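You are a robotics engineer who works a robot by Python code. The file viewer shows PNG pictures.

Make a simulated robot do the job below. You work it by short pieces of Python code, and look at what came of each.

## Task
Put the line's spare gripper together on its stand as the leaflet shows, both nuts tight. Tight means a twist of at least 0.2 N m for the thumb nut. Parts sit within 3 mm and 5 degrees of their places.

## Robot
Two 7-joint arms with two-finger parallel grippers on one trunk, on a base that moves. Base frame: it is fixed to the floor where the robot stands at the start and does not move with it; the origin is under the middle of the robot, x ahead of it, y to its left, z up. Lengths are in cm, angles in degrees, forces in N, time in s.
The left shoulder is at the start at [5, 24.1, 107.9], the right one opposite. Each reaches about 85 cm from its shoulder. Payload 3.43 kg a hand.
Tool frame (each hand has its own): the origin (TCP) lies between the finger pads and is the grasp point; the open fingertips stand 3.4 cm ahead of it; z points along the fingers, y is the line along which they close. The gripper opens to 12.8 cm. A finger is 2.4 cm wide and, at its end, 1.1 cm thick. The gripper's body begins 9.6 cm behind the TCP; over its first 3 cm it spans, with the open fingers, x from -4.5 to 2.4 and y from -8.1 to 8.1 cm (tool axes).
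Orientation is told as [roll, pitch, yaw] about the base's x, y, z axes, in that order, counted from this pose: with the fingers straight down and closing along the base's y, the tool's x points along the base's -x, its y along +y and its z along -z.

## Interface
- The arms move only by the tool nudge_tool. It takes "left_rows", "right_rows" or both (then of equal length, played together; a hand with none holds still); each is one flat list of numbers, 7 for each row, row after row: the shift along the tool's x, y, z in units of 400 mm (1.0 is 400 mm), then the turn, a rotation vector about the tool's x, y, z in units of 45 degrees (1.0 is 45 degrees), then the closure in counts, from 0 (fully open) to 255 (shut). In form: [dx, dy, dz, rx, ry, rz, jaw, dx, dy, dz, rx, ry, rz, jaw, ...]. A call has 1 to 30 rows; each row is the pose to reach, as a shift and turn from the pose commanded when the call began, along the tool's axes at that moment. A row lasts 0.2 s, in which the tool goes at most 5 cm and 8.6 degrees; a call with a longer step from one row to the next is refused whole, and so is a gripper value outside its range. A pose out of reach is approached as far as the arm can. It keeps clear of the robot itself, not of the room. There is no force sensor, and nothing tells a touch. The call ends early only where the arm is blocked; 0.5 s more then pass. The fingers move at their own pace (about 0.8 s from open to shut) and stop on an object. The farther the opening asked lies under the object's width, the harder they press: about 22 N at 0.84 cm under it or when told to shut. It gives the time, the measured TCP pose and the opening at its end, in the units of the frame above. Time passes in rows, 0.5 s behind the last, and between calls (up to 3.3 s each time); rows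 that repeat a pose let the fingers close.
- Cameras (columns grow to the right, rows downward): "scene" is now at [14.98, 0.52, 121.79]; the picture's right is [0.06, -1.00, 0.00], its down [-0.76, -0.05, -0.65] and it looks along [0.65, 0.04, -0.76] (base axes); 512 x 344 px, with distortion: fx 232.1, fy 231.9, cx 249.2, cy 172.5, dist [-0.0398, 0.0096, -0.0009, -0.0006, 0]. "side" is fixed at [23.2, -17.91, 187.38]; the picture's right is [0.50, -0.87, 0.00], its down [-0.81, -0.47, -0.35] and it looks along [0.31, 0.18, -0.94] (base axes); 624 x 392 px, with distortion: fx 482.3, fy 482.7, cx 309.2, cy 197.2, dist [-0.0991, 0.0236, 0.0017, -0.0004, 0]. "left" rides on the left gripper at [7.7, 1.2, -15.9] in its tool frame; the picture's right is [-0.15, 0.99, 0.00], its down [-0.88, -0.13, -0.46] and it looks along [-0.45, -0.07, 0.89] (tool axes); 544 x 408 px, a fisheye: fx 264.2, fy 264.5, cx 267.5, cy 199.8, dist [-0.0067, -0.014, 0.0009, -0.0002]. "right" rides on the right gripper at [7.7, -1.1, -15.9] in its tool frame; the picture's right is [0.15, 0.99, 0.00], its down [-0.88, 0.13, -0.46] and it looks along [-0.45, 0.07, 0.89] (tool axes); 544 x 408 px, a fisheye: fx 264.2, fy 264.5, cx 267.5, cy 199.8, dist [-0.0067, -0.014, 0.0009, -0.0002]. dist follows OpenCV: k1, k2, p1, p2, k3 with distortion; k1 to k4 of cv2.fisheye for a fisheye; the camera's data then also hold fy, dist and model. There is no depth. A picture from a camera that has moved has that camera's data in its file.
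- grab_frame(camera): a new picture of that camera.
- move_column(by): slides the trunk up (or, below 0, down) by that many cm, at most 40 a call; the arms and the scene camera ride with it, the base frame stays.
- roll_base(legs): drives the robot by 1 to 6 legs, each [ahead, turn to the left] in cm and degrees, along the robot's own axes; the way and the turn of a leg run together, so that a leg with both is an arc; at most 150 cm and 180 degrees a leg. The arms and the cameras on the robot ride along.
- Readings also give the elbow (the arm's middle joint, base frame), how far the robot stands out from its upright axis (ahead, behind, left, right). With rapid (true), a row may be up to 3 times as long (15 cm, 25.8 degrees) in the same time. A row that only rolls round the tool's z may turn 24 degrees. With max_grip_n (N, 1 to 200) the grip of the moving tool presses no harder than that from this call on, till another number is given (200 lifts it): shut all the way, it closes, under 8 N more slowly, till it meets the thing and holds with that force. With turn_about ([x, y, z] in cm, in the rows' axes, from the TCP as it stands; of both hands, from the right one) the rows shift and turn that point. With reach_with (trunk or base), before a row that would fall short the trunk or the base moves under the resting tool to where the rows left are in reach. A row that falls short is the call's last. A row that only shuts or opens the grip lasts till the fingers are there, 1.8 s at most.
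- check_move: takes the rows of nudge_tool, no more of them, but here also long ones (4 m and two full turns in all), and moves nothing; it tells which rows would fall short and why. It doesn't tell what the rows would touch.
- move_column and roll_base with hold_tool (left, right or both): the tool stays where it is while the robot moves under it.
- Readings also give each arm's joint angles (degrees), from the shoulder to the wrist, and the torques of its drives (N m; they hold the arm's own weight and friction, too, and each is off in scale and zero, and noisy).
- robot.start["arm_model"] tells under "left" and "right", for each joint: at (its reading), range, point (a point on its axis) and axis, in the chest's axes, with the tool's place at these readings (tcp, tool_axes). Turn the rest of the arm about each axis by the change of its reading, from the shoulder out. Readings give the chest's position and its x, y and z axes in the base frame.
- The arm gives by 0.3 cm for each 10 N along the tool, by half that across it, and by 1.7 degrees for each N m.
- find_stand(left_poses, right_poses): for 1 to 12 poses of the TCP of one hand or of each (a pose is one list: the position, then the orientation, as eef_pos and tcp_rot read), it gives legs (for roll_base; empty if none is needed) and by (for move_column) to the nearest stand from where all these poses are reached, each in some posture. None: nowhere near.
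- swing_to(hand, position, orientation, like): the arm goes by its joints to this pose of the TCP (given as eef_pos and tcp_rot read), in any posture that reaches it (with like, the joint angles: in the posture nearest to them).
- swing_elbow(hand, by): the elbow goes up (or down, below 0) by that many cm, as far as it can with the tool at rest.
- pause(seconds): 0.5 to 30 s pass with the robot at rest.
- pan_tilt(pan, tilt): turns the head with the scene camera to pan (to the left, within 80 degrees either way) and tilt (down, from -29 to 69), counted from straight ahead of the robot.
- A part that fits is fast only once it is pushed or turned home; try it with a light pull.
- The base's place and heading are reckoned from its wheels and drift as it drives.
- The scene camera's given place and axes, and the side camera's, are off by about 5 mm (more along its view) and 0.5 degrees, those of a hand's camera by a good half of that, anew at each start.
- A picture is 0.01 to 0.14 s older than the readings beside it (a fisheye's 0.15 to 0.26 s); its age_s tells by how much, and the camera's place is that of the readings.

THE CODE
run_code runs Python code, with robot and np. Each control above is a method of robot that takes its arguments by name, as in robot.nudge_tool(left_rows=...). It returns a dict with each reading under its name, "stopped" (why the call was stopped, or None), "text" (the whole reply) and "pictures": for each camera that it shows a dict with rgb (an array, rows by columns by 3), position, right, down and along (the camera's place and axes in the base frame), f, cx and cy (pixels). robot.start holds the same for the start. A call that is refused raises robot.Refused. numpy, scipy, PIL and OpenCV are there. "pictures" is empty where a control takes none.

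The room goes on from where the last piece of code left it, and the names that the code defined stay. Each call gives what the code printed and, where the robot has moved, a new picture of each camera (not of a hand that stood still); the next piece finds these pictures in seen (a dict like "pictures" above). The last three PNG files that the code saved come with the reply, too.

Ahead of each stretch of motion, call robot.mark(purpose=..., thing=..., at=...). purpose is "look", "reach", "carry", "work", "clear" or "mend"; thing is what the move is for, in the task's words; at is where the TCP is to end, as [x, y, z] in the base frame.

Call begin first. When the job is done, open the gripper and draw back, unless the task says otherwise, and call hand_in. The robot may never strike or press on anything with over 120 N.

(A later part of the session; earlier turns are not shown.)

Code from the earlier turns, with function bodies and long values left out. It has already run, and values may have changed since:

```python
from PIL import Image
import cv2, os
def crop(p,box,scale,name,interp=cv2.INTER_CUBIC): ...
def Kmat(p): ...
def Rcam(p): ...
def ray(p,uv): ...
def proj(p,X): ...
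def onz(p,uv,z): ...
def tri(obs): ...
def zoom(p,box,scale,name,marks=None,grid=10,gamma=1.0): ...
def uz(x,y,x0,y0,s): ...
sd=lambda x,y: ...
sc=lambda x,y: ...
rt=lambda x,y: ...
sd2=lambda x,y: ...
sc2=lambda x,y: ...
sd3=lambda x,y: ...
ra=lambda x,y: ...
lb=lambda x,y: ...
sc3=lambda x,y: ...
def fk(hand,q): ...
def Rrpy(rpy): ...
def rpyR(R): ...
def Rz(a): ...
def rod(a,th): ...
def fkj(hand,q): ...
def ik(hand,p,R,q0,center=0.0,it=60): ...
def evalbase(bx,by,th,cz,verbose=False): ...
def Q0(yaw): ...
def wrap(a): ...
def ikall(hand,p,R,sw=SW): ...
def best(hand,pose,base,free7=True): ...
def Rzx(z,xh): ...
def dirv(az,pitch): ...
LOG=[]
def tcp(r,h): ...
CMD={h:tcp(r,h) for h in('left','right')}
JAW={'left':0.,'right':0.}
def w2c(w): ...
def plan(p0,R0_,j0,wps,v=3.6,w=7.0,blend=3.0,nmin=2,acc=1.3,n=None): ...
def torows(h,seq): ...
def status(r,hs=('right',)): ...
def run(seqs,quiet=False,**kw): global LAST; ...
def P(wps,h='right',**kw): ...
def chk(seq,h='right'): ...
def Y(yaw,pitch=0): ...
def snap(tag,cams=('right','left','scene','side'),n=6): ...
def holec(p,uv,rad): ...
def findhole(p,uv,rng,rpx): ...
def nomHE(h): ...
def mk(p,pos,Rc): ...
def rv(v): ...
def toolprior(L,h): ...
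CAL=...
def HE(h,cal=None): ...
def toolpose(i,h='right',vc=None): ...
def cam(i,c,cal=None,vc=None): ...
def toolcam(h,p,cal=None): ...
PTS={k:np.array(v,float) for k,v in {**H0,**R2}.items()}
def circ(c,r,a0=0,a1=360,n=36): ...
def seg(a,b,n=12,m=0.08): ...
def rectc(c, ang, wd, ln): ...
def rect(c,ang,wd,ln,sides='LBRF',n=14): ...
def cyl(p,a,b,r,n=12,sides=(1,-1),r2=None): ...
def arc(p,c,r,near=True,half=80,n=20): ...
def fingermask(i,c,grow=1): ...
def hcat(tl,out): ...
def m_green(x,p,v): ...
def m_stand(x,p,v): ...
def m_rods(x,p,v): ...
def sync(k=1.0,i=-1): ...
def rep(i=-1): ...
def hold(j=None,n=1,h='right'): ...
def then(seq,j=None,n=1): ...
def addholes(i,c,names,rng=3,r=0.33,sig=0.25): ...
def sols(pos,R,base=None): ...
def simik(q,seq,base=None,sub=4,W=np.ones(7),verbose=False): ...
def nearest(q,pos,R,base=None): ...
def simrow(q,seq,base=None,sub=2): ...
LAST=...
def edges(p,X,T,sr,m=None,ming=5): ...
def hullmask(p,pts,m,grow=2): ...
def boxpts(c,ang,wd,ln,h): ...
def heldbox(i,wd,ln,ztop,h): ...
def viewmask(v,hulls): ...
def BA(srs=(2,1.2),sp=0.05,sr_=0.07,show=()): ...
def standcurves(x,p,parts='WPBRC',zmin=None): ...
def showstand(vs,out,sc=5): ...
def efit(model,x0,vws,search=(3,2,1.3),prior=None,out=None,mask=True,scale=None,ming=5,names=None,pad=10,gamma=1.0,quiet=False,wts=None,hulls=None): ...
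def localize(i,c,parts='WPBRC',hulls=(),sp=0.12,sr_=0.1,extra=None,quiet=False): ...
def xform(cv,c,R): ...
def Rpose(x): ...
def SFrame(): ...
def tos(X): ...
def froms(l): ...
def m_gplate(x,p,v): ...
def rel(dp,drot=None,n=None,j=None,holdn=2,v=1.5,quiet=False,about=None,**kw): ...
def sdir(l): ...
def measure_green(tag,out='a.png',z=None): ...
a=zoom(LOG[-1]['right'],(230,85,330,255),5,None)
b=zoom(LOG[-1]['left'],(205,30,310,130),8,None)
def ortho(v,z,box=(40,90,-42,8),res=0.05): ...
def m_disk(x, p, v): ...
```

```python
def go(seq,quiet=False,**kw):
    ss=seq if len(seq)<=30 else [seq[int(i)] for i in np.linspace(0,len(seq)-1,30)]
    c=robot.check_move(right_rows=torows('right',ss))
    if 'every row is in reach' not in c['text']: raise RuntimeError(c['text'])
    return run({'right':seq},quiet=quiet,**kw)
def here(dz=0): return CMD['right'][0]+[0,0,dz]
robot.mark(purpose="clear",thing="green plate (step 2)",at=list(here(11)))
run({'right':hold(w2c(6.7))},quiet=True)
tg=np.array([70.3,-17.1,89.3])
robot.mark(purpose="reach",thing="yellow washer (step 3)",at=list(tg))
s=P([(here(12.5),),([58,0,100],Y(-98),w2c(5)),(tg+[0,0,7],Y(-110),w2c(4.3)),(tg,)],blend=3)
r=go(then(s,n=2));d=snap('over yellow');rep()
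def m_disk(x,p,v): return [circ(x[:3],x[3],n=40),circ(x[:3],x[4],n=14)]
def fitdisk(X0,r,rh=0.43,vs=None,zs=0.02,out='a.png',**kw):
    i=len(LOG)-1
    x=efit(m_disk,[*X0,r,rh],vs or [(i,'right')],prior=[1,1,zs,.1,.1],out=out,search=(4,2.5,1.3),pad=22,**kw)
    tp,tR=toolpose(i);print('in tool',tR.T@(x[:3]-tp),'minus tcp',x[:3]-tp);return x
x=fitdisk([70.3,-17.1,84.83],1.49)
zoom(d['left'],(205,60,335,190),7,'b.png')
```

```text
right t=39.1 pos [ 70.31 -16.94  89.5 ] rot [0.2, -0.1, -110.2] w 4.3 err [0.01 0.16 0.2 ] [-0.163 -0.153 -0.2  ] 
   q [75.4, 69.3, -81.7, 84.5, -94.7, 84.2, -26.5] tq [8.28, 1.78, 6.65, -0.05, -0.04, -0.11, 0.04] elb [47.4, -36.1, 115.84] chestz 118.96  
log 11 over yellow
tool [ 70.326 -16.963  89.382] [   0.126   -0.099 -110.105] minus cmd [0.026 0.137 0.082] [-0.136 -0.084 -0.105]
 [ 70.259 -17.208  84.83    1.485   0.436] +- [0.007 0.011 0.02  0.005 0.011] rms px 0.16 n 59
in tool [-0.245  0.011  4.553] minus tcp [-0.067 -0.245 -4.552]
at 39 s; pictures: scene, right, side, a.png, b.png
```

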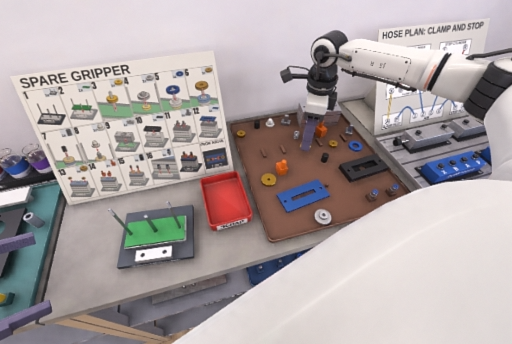

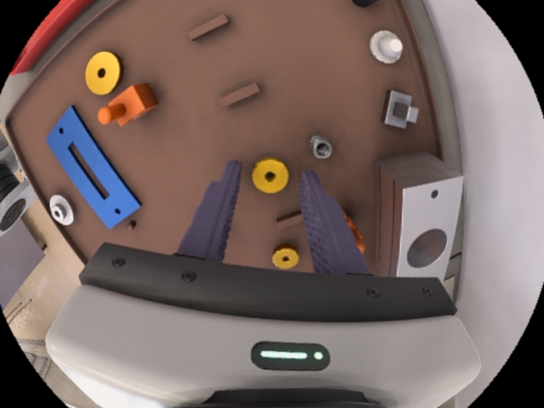

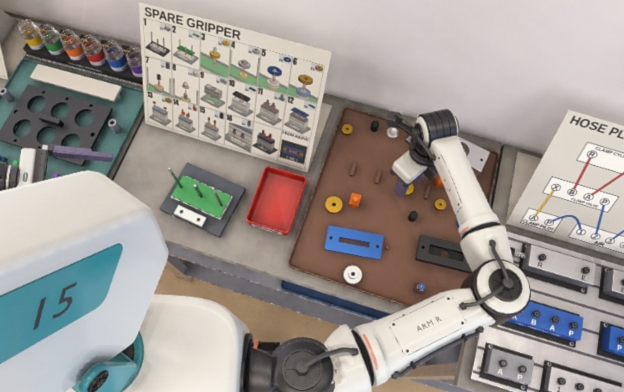

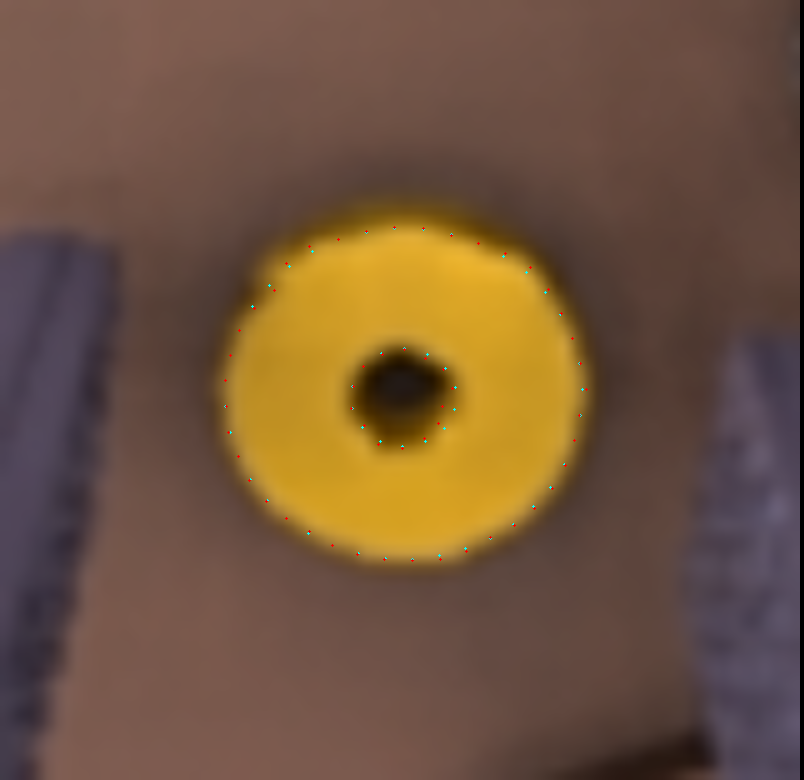

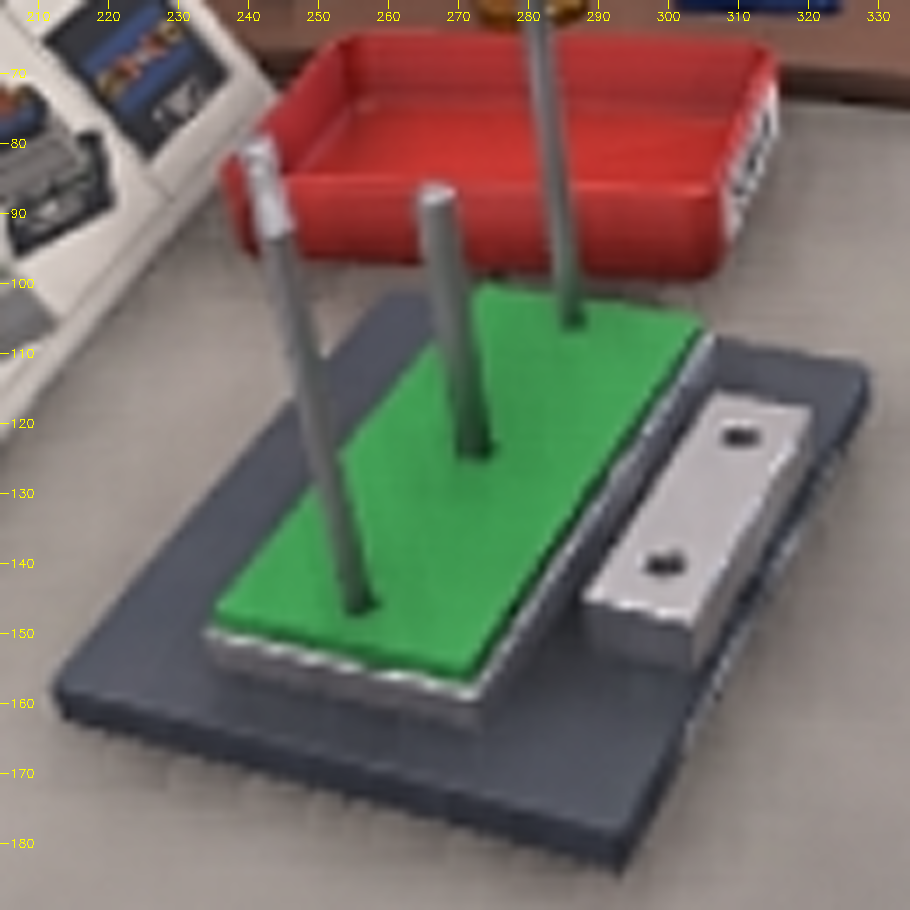

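```python
localize(-1,'left','PBRC')
def pick(dp,thing,drot=None,j=255,**kw):
    p,R=CMD['right'];tg=p+dp;robot.mark(purpose="reach",thing=thing,at=list(tg))
    s=P([(tg,R if drot is None else rv(drot)@R)],v=1.5,acc=0.7)
    return run({'right':then(then(s,n=1),j=j)},**kw)
pick(np.array([-0.067,-0.245,-1.65]),"yellow washer (step 3)")
d=snap('yellow gripped',cams=('right',));x=fitdisk([70.3,-17.1,84.83],1.49)
```

```text
loc (11, 'left') [-0.02   0.038 -0.023  0.014 -0.014  0.009] n 133 rms 0.16
right t=40.7 pos [ 70.24 -17.29  87.88] rot [0.1, -0.1, -110.1] w 2.86 err [0.007 0.055 0.23 ] [-0.128 -0.06  -0.1  ] 
   q [73.8, 69.3, -82.2, 84.0, -95.0, 82.1, -26.9] tq [8.52, 2.21, 6.69, 0.26, 0.01, -0.02, 0.05] elb [47.17, -36.22, 115.57] chestz 118.96  
log 12 yellow gripped
 [ 70.257 -17.184  84.83    1.489   0.432] +- [0.009 0.012 0.02  0.008 0.009] rms px 0.25 n 45
in tool [-0.001  0.021  3.008] minus tcp [ 0.018 -0.011 -3.008]
at 41 s; pictures: scene, right, side, a.png
```

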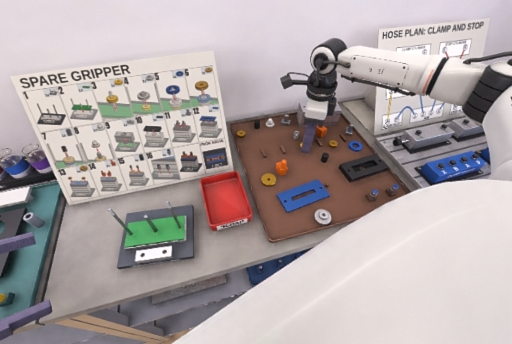

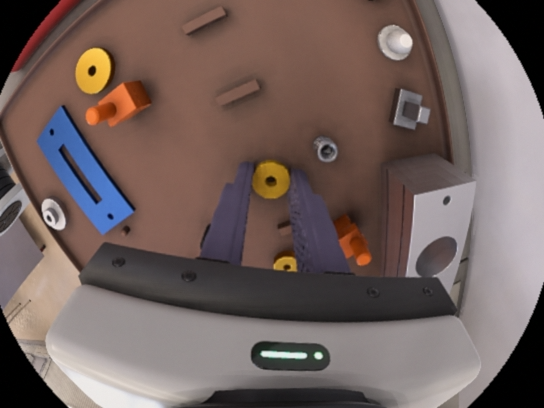

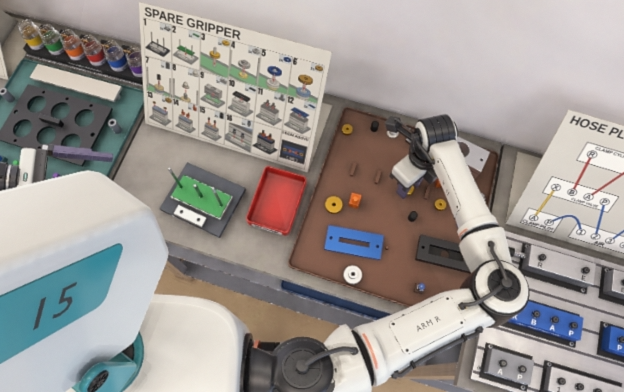

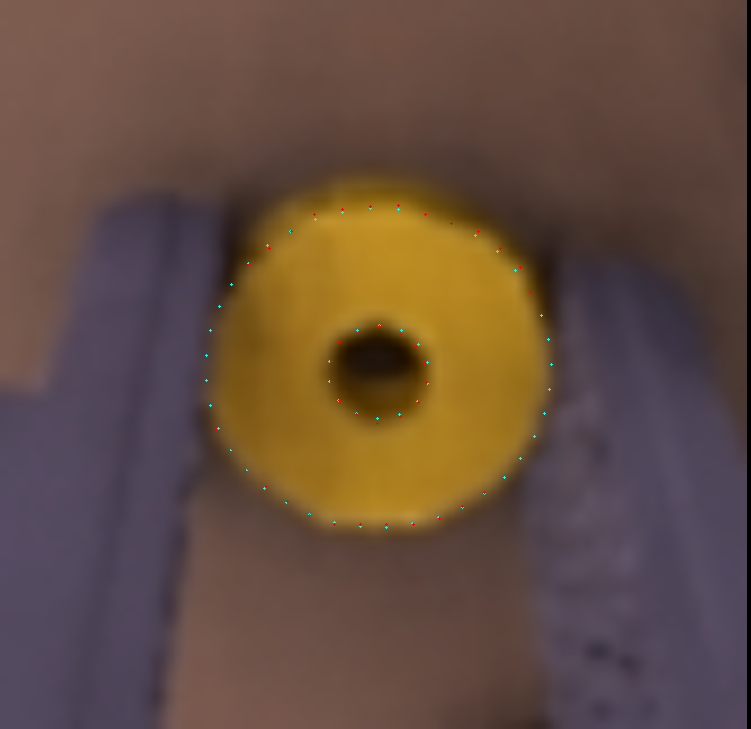

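```python
def m_round(x,p,v):
    # x: cx,cy,cz(top),r,rh,h,rx,ry
    R=rv([x[6],x[7],0]);pl=dict(p);pl['position']=R.T@(p['position']-x[:3])
    if v[1]=='right': cv=[circ([0,0,0],x[3],n=40)]+([circ([0,0,0],x[4],n=14)] if x[4]>0.05 else [])
    else: cv=[arc(pl,[0,0,0],x[3],near=False,half=88,n=24),arc(pl,[0,0,0],x[3],near=True,half=88,n=24),arc(pl,[0,0,-x[5]],x[3],near=True,half=80,n=24)]
    return xform(cv,x[:3],R)
def stackhull(r,z0,z1): return [q for z in(z0,z1) for q in circ(froms([0,0,z]),r,n=16)[0]]
def heldcyl(i,r,z0,z1):
    tp,tR=toolpose(i);return [tp+tR@q for z in(z0,z1) for q in circ([0,0,z],r,n=16)[0]]
GZ=86.53
def greencurves(p):
    c,R=SFrame();return []
def measure_round(tag,r,rh,ztool,h,out='a.png',hulls=(),new=True,vs=('right','left'),xy=(0,0)):
    if new: snap(tag);rep()
    i=len(LOG)-1;hb=[heldcyl(i,r+0.1,ztool,ztool+h),boxpts(froms([0,0,GZ]),CAL['stand'][2],5.5,12.3,0.3)]+list(hulls)
    localize(i,'right','WPB',hb);localize(i,'left','PBRC',hb[:1]+list(hulls))
    tp,tR=toolpose(i);c=tp+tR@[xy[0],xy[1],ztool]
    X=efit(m_round,[*c,r,rh,h,0,0],[(i,v) for v in vs],prior=[.5,.5,.15,.03,.05,.05,3,3],out=out,search=(2.5,1.5,1.2),pad=18)
    print('centre in stand frame',tos(X[:3]),'in tool',tR.T@(X[:3]-tp),'tilt',X[6:]);return X
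def carry_to(hv,R,thing,lift=8,via=([56,3,101.5],),ztop=101.7,j=None):
    robot.mark(purpose="carry",thing=thing,at=list(hv))
    w=[(here(lift),)]+[(np.array(q,float),) for q in via]+[([hv[0],hv[1],max(ztop,hv[2]+1.5)+0.8],R),(hv+[0,0,0.7],)]
    s=P(w,blend=2.5);s+=plan(*s[-1],[(hv,)],n=2)
    return go(then(s,n=2))
carry_to(froms([0,0,97.0]),Y(-55),"yellow washer (step 3)")
X=measure_round('yellow over rod',1.49,0.43,3.0,0.6)
```

```text
right t=45.8 pos [44.9  21.9  96.77] rot [0.1, -0.3, -55.0] w 2.86 err [-0.031 -0.274 -0.23 ] [-0.188 -0.254  0.   ] 
   q [86.2, 13.2, -83.1, 93.1, -93.4, 96.4, -17.0] tq [10.94, -0.54, 6.61, -0.22, -0.02, 0.0, -0.02] elb [52.19, -6.89, 117.63] chestz 119.09  
log 13 yellow over rod
tool [44.978 21.96  96.78 ] [ -0.051  -0.245 -55.072] minus cmd [ 0.047 -0.213 -0.22 ] [-0.23  -0.098 -0.072]
loc (13, 'right') [ 0.066 -0.052  0.13   0.02  -0.064  0.128] n 114 rms 0.23
loc (13, 'left') [-0.002  0.031 -0.026  0.007 -0.012  0.004] n 111 rms 0.16
 [45.049 21.952 93.939  1.478  0.436  0.626 -2.816 -0.791] +- [0.011 0.013 0.017 0.013 0.009 0.023 0.742 0.859] rms px 0.25 n 87
centre in stand frame [ 0.099 -0.231 93.939] in tool [0.047 0.028 2.971] tilt [-2.816 -0.791]
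at 46 s; pictures: scene, right, side, a.png
```

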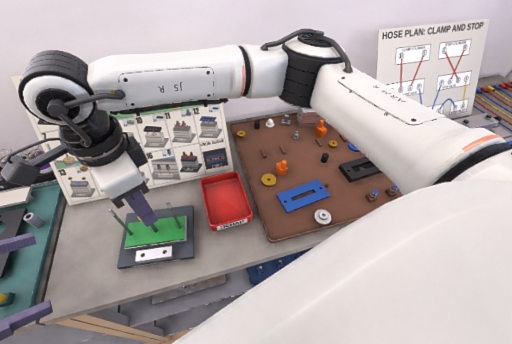

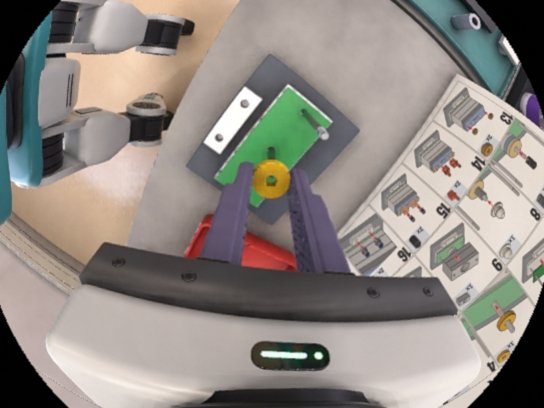

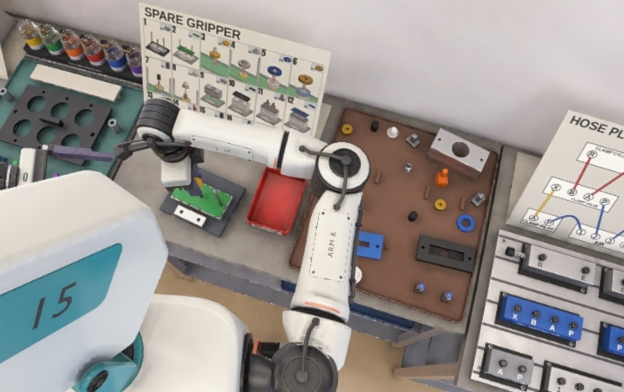

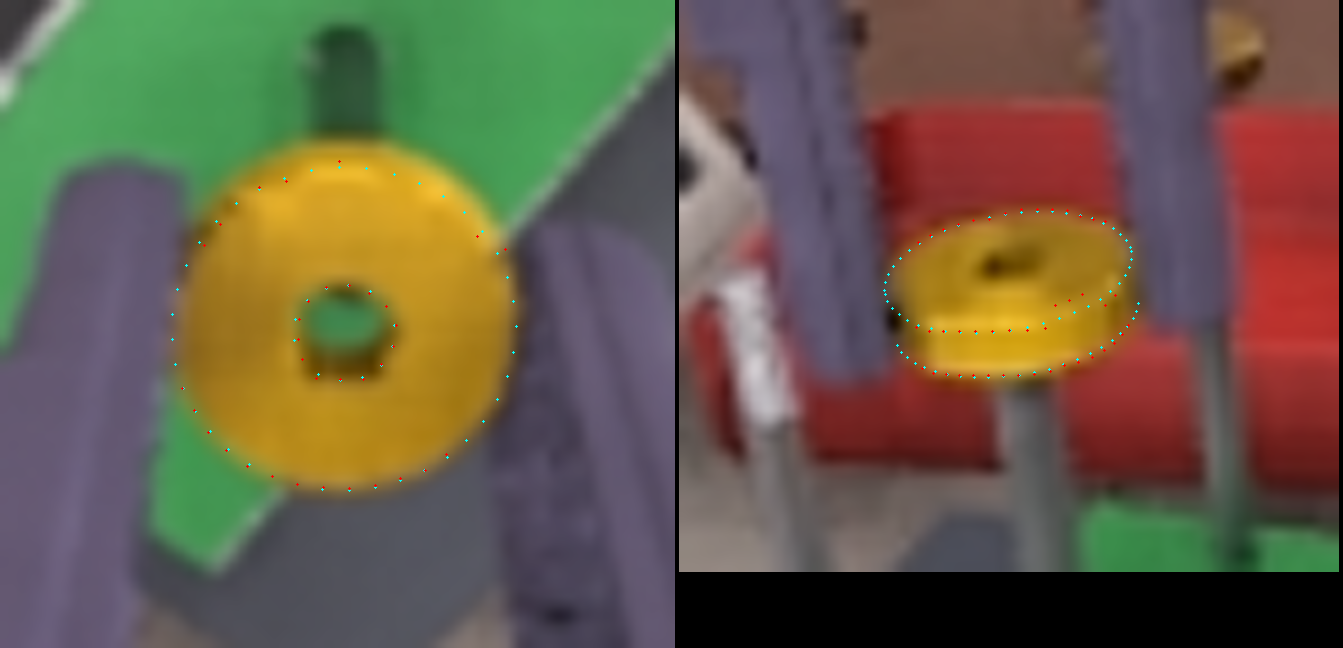

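```python
rel(sdir([-0.07,0.08,-0.3]),n=1)
X=measure_round('yellow at tip',1.49,0.43,2.98,0.6)
```

```text
right t=46.5 pos [44.98 22.1  96.62] rot [-0.1, -0.3, -55.2] w 2.86 err [ 0.125 -0.148 -0.08 ] [-0.303 -0.09  -0.2  ] 
   q [86.0, 12.9, -83.4, 92.7, -93.6, 96.2, -17.2] tq [11.08, -0.5, 6.71, 0.23, -0.03, -0.03, 0.03] elb [52.09, -6.78, 117.17] chestz 119.09  
log 14 yellow at tip
tool [44.958 22.144 96.557] [ -0.12   -0.285 -55.088] minus cmd [ 0.103 -0.103 -0.143] [-0.303 -0.065 -0.088]
loc (14, 'right') [ 0.123 -0.107  0.095  0.018 -0.055  0.092] n 121 rms 0.26
loc (14, 'left') [-0.005  0.04  -0.036  0.003 -0.001  0.021] n 110 rms 0.17
 [45.102 22.037 93.634  1.454  0.438  0.614 -3.245 -2.163] +- [0.011 0.016 0.017 0.013 0.011 0.022 0.856 0.763] rms px 0.24 n 90
centre in stand frame [ 0.159 -0.15  93.634] in tool [0.004 0.021 3.018] tilt [-3.245 -2.163]
at 47 s; pictures: scene, side, a.png
```

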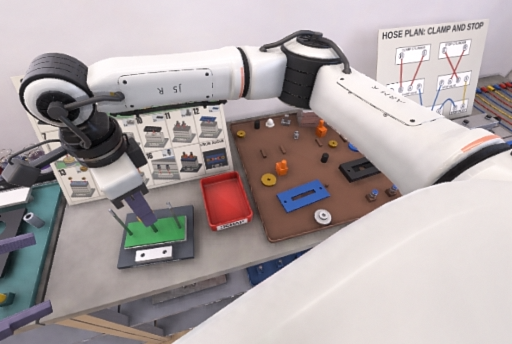

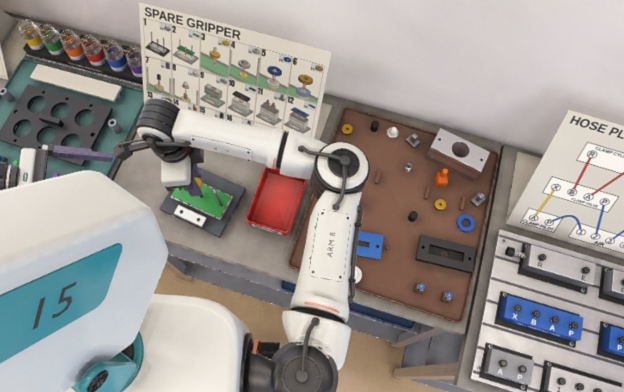

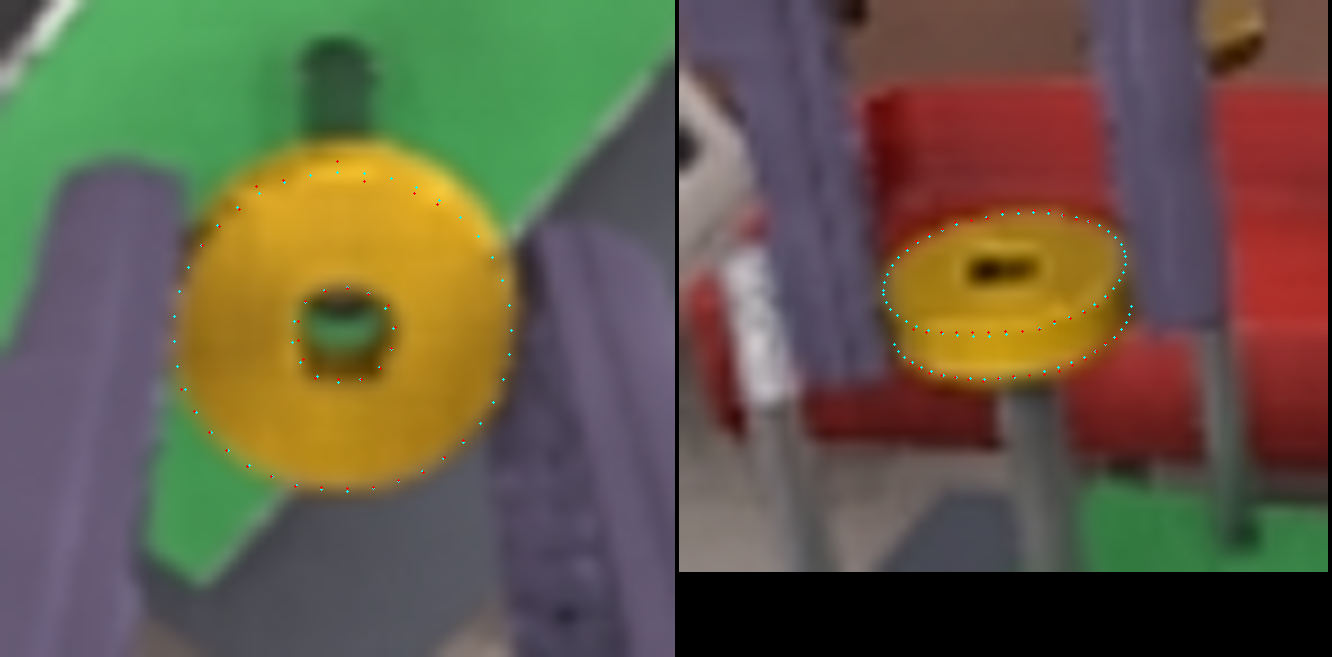

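```python
rel(sdir([-0.15,0.14,-0.05]),n=1)
X=measure_round('yellow at tip 2',1.49,0.43,2.98,0.6)
```

```text
right t=47.2 pos [44.83 22.32 96.68] rot [0.0, -0.3, -54.9] w 2.86 err [ 0.136 -0.055  0.03 ] [-0.246 -0.172  0.1  ] 
   q [86.0, 12.4, -83.4, 92.4, -93.7, 96.2, -17.0] tq [11.43, 0.02, 6.73, 0.31, 0.01, -0.04, 0.0] elb [51.94, -6.57, 117.17] chestz 119.09  
log 15 yellow at tip 2
tool [44.858 22.288 96.629] [ -0.032  -0.305 -55.006] minus cmd [ 0.165 -0.087 -0.021] [-0.268 -0.149 -0.006]
loc (15, 'right') [ 0.011 -0.001 -0.007  0.014 -0.044  0.053] n 103 rms 0.17
loc (15, 'left') [-0.019  0.044 -0.029 -0.    -0.006  0.014] n 109 rms 0.17
 [44.829 22.362 93.785  1.503  0.43   0.792  1.473  0.886] +- [0.011 0.012 0.017 0.013 0.008 0.019 0.709 0.71 ] rms px 0.21 n 85
centre in stand frame [-0.086  0.197 93.785] in tool [0.1   0.01  2.837] tilt [1.473 0.886]
at 47 s; pictures: scene, side, a.png
```

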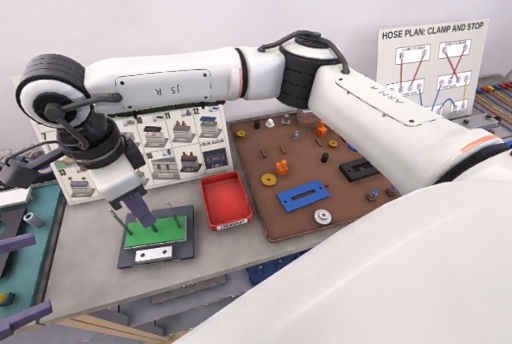

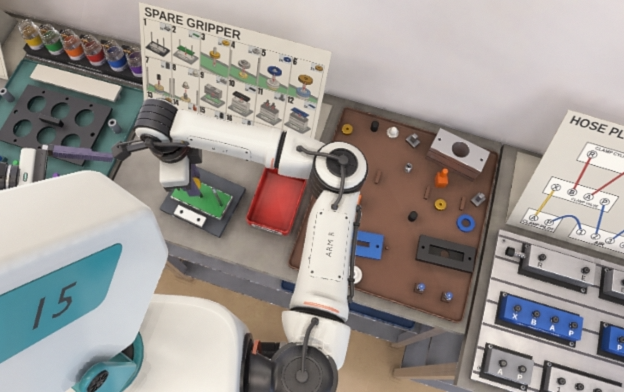

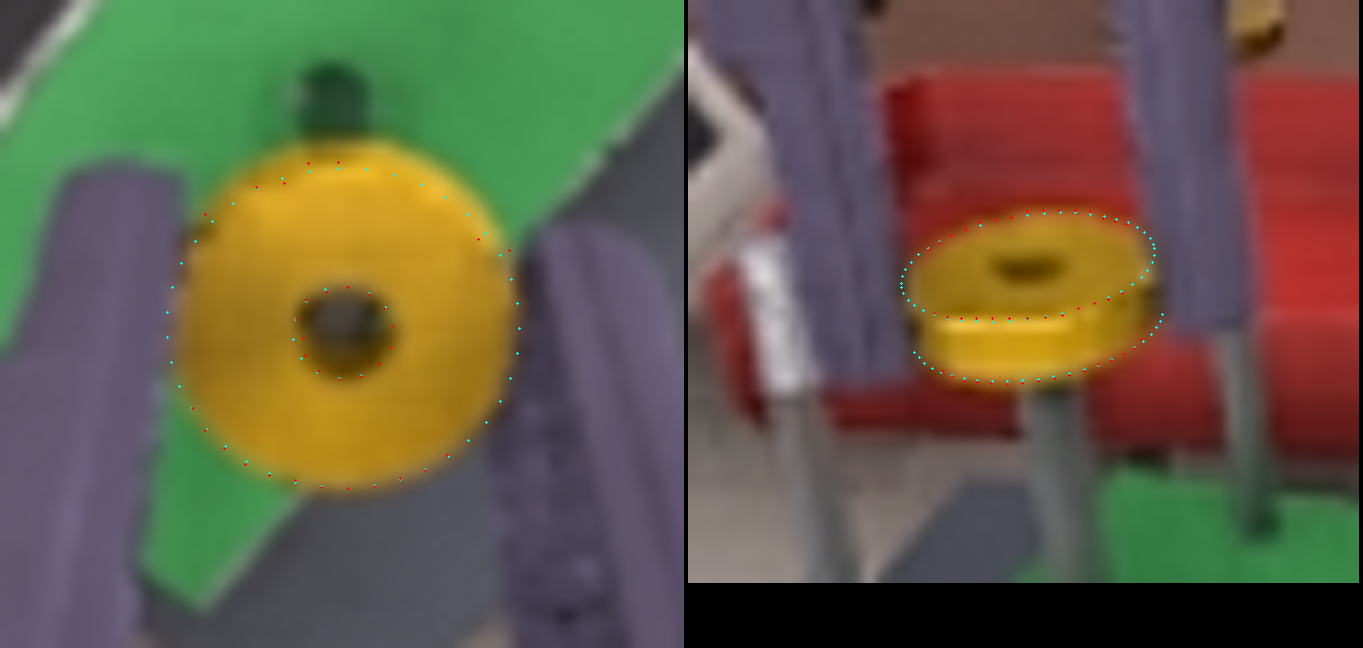

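```python
def m_held_round(x,p,v):
    # x: tool-frame centre of top (3), r, rh, h ; per-log world shifts follow
    tp,tR=toolpose(v[0]);k=LOGS.index(v[0]);c=tp+tR@x[:3]+x[6+3*k:9+3*k]
    cv=[arc(p,c,x[3],near=False,half=88,n=28),arc(p,c-[0,0,x[5]],x[3],near=True,half=85,n=28)]
    if x[4]>0.05: cv.append(circ(c,x[4],n=16))
    return cv
def held_round(logs,r,rh,ztool,h,out='a.png',xy=(0,0),vs=('right','left'),pz=0.2,model=None):
    global LOGS;LOGS=[i+len(LOG) if i<0 else i for i in logs]
    x=efit(model or m_held_round,[xy[0],xy[1],ztool,r,rh,h]+[0,0,0]*len(LOGS),[(i,c) for i in LOGS for c in vs],prior=[.3,.1,pz,.05,.05,.1]+[.025,.025,.04]*len(LOGS),out=out,search=(2.5,1.5,1.2),pad=14,quiet=True)
    print('in tool',x[:3],'r,rh,h',x[3:6])
    for k,i in enumerate(LOGS):
        tp,tR=toolpose(i);c=tos(tp+tR@x[:3]+x[6+3*k:9+3*k]);print(i,'stand frame',c,'shift',x[6+3*k:9+3*k],'cmd',tos(LOG[i]['cmd'][0]))
    return c,x
c,x=held_round([13,14,15],1.5,0.43,3.0,0.6)
```

```text
in tool [0.065 0.023 2.914] r,rh,h [1.49  0.435 0.716]
13 stand frame [ 0.082 -0.212 94.009] shift [-0.003  0.005  0.013] cmd [ 0.  0. 97.]
14 stand frame [ 0.139 -0.102 93.72 ] shift [ 0.01  -0.006 -0.019] cmd [-0.07  0.08 96.7 ]
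15 stand frame [-0.061  0.174 93.717] shift [-0.005  0.002  0.008] cmd [-0.22  0.22 96.65]
at 47 s; pictures: a.png
```

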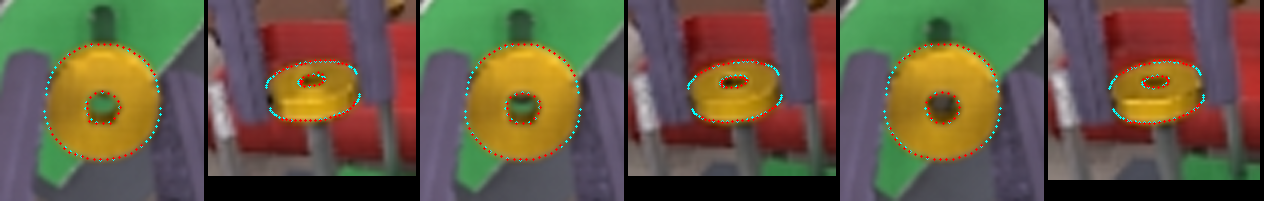

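```python
def locs(r,z0,z1,hulls=(),partsR='WPB',partsL='PBRC',tag=None,quiet=True):
    if tag: snap(tag)
    i=len(LOG)-1;hb=[heldcyl(i,r+0.1,z0,z1),boxpts(froms([0,0,GZ]),CAL['stand'][2],5.5,12.3,0.3)]+list(hulls)
    localize(i,'right',partsR,hb,quiet=quiet);localize(i,'left',partsL,hb[:1]+list(hulls),quiet=quiet)
    tp,tR=toolpose(i);print('tool in stand frame',tos(tp),'cmd',tos(LOG[i]['cmd'][0]),'rpy',rpyR(tR))
p,R=CMD['right'];a=p+sdir([0.06,-0.15,-0.05])
go(then([(a,R,255),(a+[0,0,-0.25],R,255),(a+[0,0,-0.55],R,255),(a+[0,0,-0.8],R,255)],n=2))
locs(1.5,2.9,3.65,tag='yellow on tip')
c,x=held_round([-1],1.49,0.435,2.914,0.716,xy=(0.065,0.023))
```

```text
right t=48.6 pos [44.82 22.08 95.61] rot [-0.1, -0.3, -55.1] w 2.86 err [ 0.054 -0.15  -0.19 ] [-0.303 -0.09  -0.1  ] 
   q [85.2, 12.8, -84.1, 92.8, -94.5, 95.3, -17.0] tq [10.94, -0.81, 7.0, 0.45, 0.12, -0.19, 0.02] elb [51.79, -7.07, 116.67] chestz 119.07  
log 16 yellow on tip
tool in stand frame [-0.008 -0.03  95.621] cmd [-0.16  0.07 95.8 ] rpy [  0.06   -0.384 -54.94 ]
in tool [0.064 0.019 2.904] r,rh,h [1.489 0.474 0.713]
16 stand frame [-0.011  0.019 92.717] shift [-0. -0.  0.] cmd [-0.16  0.07 95.8 ]
at 49 s; pictures: scene, right, side, a.png
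```

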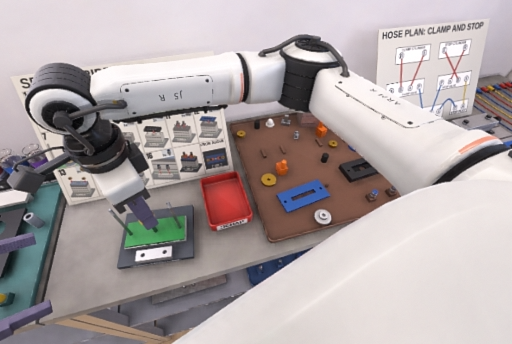

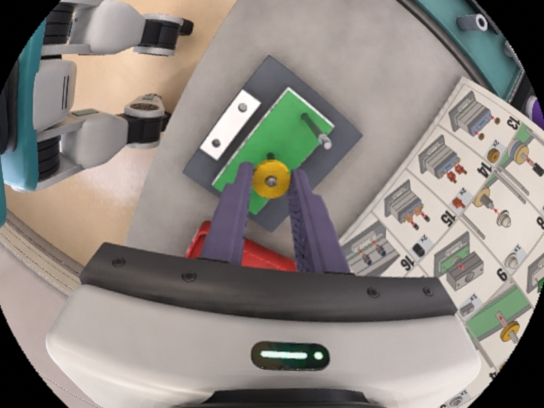

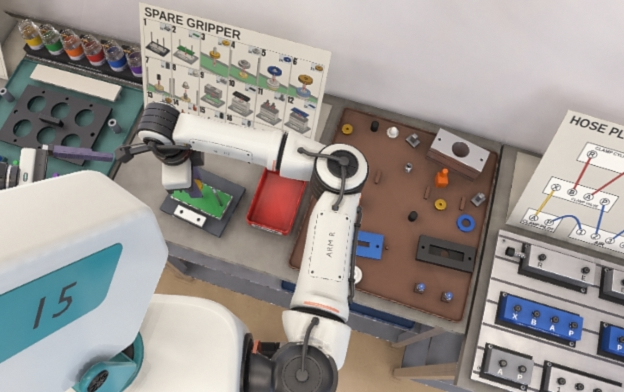

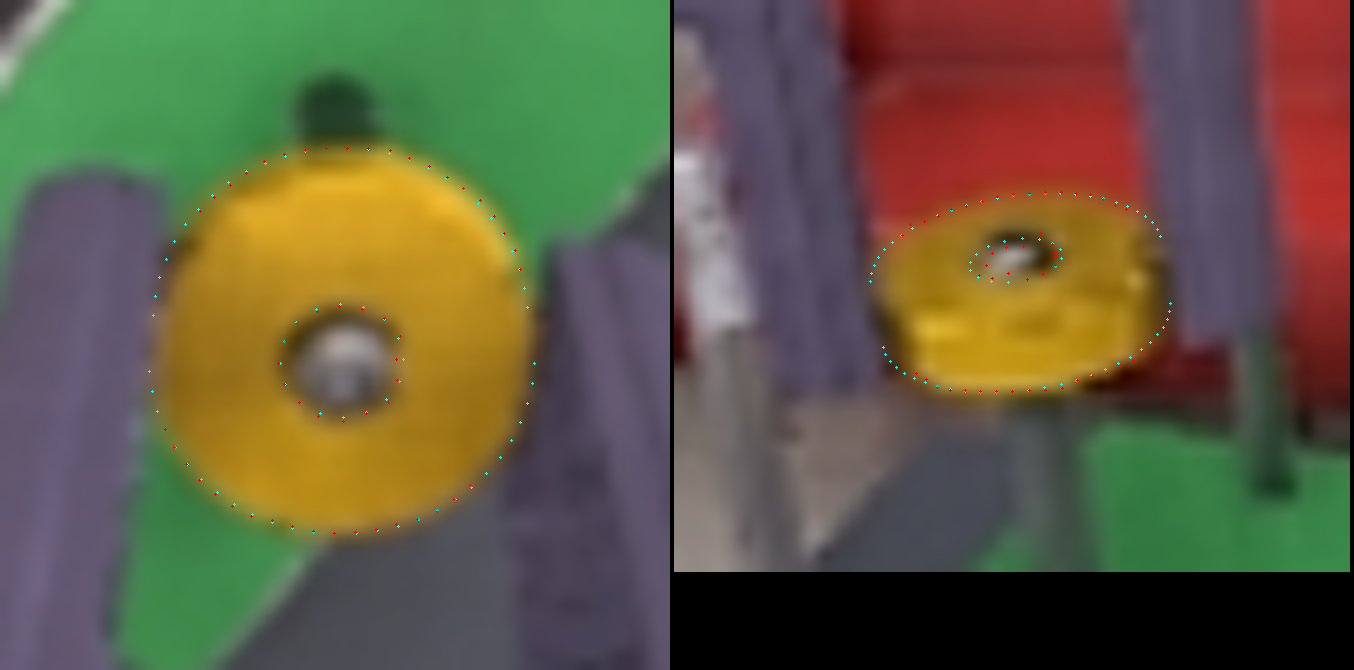

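```python
robot.mark(purpose="carry",thing="yellow washer (step 3)",at=list(here(-5.4)))
rel([0,0,-5.4],v=1.5,holdn=2)
locs(1.5,2.9,3.65,tag='yellow down')
c,x=held_round([-1],1.49,0.435,2.914,0.716,xy=(0.065,0.023))
def sub(seq,n): return [seq[int(round(i))] for i in np.linspace(0,len(seq)-1,min(n,len(seq)))]
OFFS=np.array([-0.15,0.14,0.15])
tg=np.array([46.29,-15.54,90.3])
s1=P([(here(11.5),),([47,-2,100],Y(-65),w2c(4)),(tg+[0,0,5],Y(-70),w2c(3.6)),(tg,)],blend=3)
s2=plan(tg-[0,0,2],Y(-70),255,[(tg+[0,0,5],),([47,3,101.5],),(froms([0,0,102.5]),Y(-55)),(froms([0,0,97.5]),)])
chk(sub(s1,15)+sub(s2,15))
print([o[0].round(0).tolist() for o in simrow(LAST['right_joint angles'],s1+s2)][::3])
def m_piston(x,p,v): # cx,cy,zboss,rb,hb,r,h
    c=np.array(x[:3]);return [arc(p,c,x[3],near=False,half=80,n=12),circ(c,0.43,n=10),arc(p,c-[0,0,x[4]],x[5],near=False,half=88,n=24),arc(p,c-[0,0,x[4]+x[6]],x[5],near=True,half=80,n=24),arc(p,c-[0,0,x[4]],x[3],near=True,half=70,n=12)]
xp=efit(m_piston,[46.29,-15.54,85.73,1.0,0.7,2.0,0.7],[(2,'right'),(2,'scene'),(2,'left'),(3,'right'),(0,'scene')],prior=[.1,.1,.1,.2,.2,.2,.2],out='b.png',search=(1.5,1.2))
```

```text
right t=50.1 pos [44.9  22.14 90.39] rot [0.0, -0.3, -55.1] w 2.86 err [ 0.134 -0.09  -0.01 ] [-0.246 -0.172 -0.1  ] 
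   q [80.5, 12.8, -88.0, 92.0, -99.4, 90.5, -17.5] tq [10.41, -1.89, 6.36, 1.19, 0.39, -0.41, 0.04] elb [51.49, -6.76, 113.84] chestz 119.09  
log 17 yellow down
tool in stand frame [-0.016 -0.012 90.398] cmd [-0.16  0.07 90.4 ] rpy [  0.083  -0.348 -55.031]
in tool [0.029 0.026 2.974] r,rh,h [1.507 0.461 0.651]
17 stand frame [ 0.004  0.013 87.422] shift [ 0.    -0.    -0.002] cmd [-0.16  0.07 90.4 ]
30 rows: every row is in reach
[[82.0, 13.0, -87.0, 92.0, -98.0, 92.0, -18.0], [90.0, 13.0, -80.0, 93.0, -90.0, 100.0, -17.0], [90.0, 29.0, -79.0, 110.0, -86.0, 101.0, -11.0], [88.0, 49.0, -77.0, 126.0, -85.0, 100.0, -11.0], [84.0, 72.0, -76.0, 137.0, -86.0, 97.0, -19.0], [47.0, 93.0, -52.0, 142.0, -92.0, 85.0, -32.0], [57.0, 92.0, -72.0, 141.0, -101.0, 79.0, -32.0], [61.0, 83.0, -57.0, 141.0, -89.0, 96.0, -24.0], [71.0, 55.0, -58.0, 131.0, -88.0, 109.0, -8.0], [78.0, 33.0, -64.0, 116.0, -90.0, 112.0, -6.0], [82.0, 14.0, -68.0, 97.0, -95.0, 110.0, -14.0], [78.0, 11.0, -72.0, 93.0, -101.0, 106.0, -18.0]]
 [ 46.268 -15.548  85.765   0.996   0.773   1.915   1.   ] +- [0.007 0.008 0.014 0.013 0.022 0.011 0.032] rms px 0.26 n 393
at 50 s; pictures: scene, right, side, a.png, b.png
```

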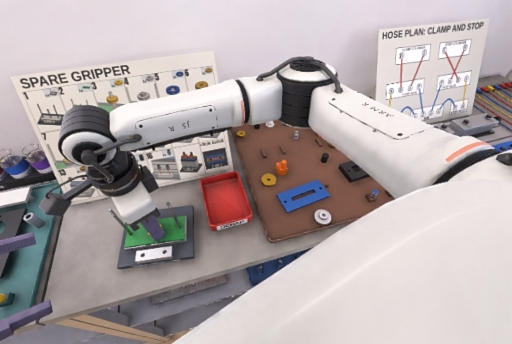

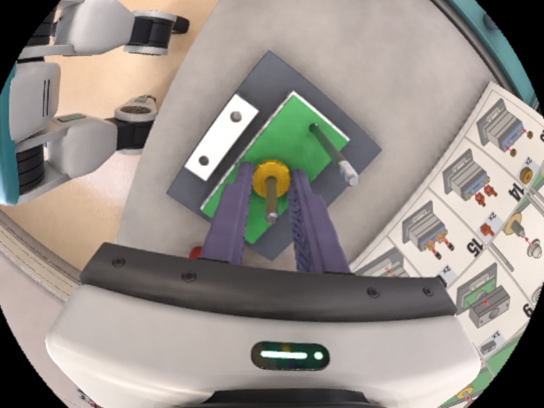

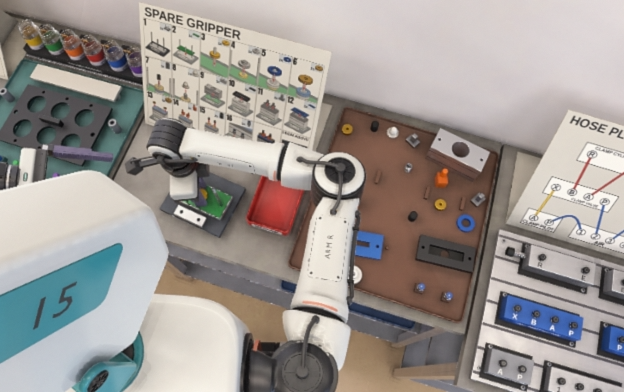

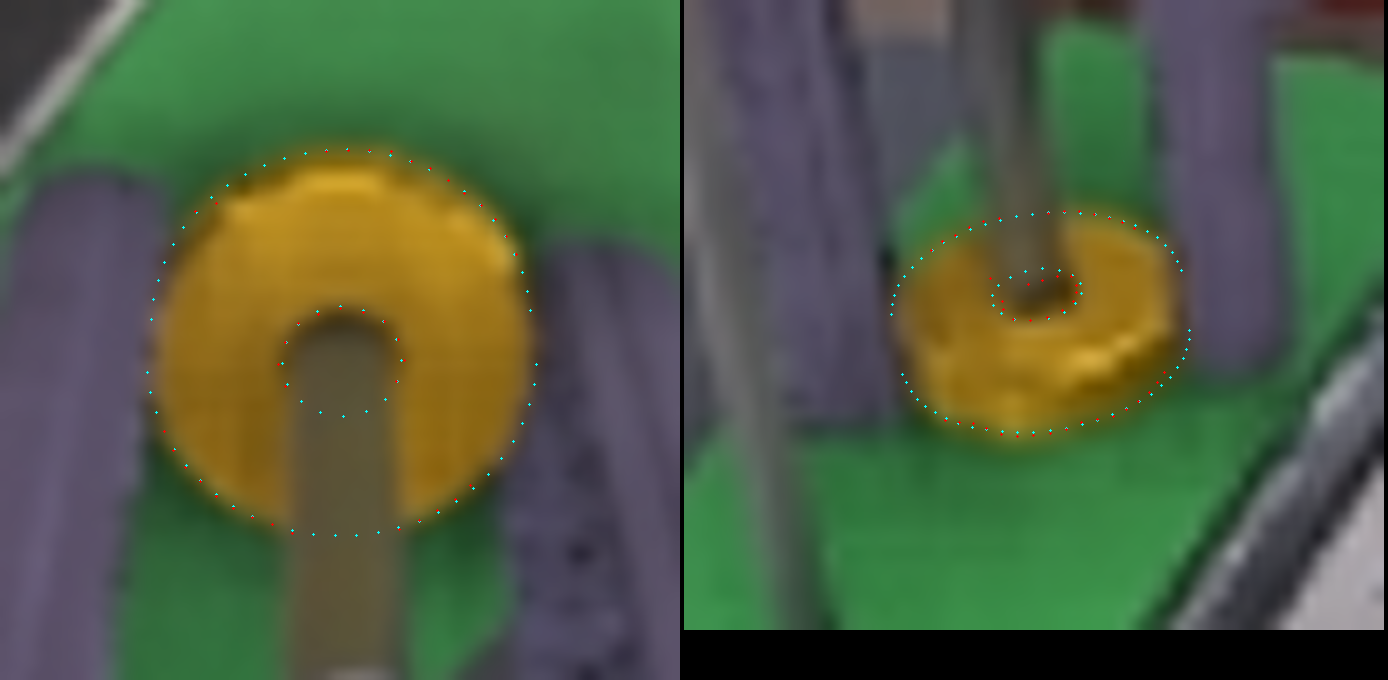

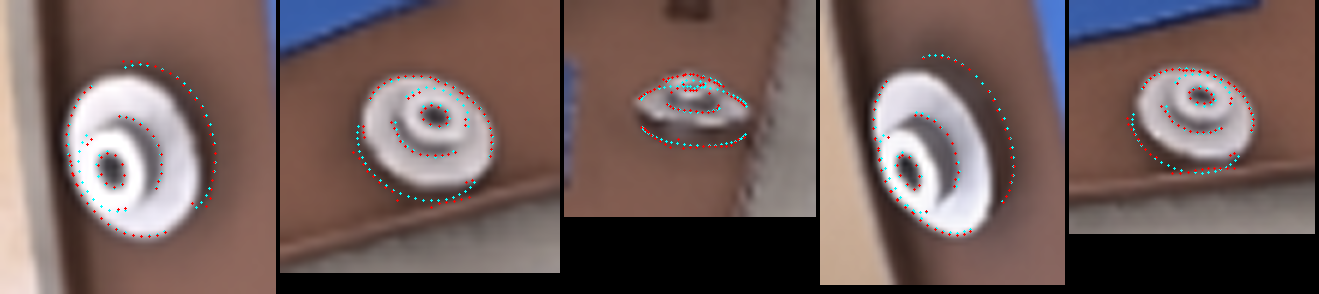

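```python
def release(thing,w,dz=0.0):
    robot.mark(purpose="clear",thing=thing,at=list(here(dz)))
    p,R=CMD['right'];s=[(p+[0,0,dz],R,JAW['right'])] if dz else []
    return run({'right':s+[(p+[0,0,dz],R,w2c(w))]},quiet=True)
release("yellow washer (step 3)",3.9,-0.2)
tg=np.array([46.27,-15.55,90.3])
robot.mark(purpose="reach",thing="piston (step 4)",at=list(tg))
s=P([(here(12),),([47,-2,100],Y(-65),w2c(3.6)),(tg+[0,0,5],Y(-70),w2c(3.4)),(tg,)],blend=3)
go(then(s,n=2));d=snap('over piston');rep()
def m_pis(x,p,v): c=np.array(x[:3]);return [arc(p,c,x[3],near=False,half=88,n=20),circ(c,x[4],n=14),circ(c-[0,0,x[5]],x[6],n=40)]
xp=efit(m_pis,[46.27,-15.55,85.75,1.0,.43,.77,1.93],[(-1,'right')],prior=[1,1,.03,.05,.05,.05,.05],out='a.png',search=(4,2.5,1.3),pad=20)
tp,tR=toolpose(len(LOG)-1);print('in tool',tR.T@(xp[:3]-tp),xp[:3]-tp)
s2=P([(tg-[0,0,1.7],),(tg+[0,0,5],),([47,3,101.5],),(froms([0,0,102.5]),Y(-55)),(froms([0,0,97.5]),)]);chk(s2)
zoom(d['left'],(205,60,335,190),7,'b.png')
```

```text
right t=55.1 pos [ 46.34 -15.48  90.16] rot [-0.2, -0.3, -69.6] w 3.36 err [ 0.07  0.07 -0.14] [-0.351  0.084  0.399] 
   q [67.2, 91.9, -81.5, 141.0, -100.8, 80.8, -31.8] tq [3.28, 3.53, 4.79, 0.42, -0.01, -0.01, 0.02] elb [38.33, -44.01, 119.13] chestz 119.09  
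log 18 over piston
tool [ 46.415 -15.47   90.088] [ -0.214  -0.307 -69.644] minus cmd [ 0.145  0.08  -0.212] [-0.362  0.095  0.355]
 [ 46.342 -15.609  85.75    0.908   0.435   0.79    1.933] +- [0.009 0.014 0.03  0.011 0.008 0.03  0.009] rms px 0.17 n 71
in tool [-0.081 -0.101  4.339] [-0.073 -0.138 -4.338]
17 rows: every row is in reach
at 55 s; pictures: scene, right, side, a.png, b.png
```

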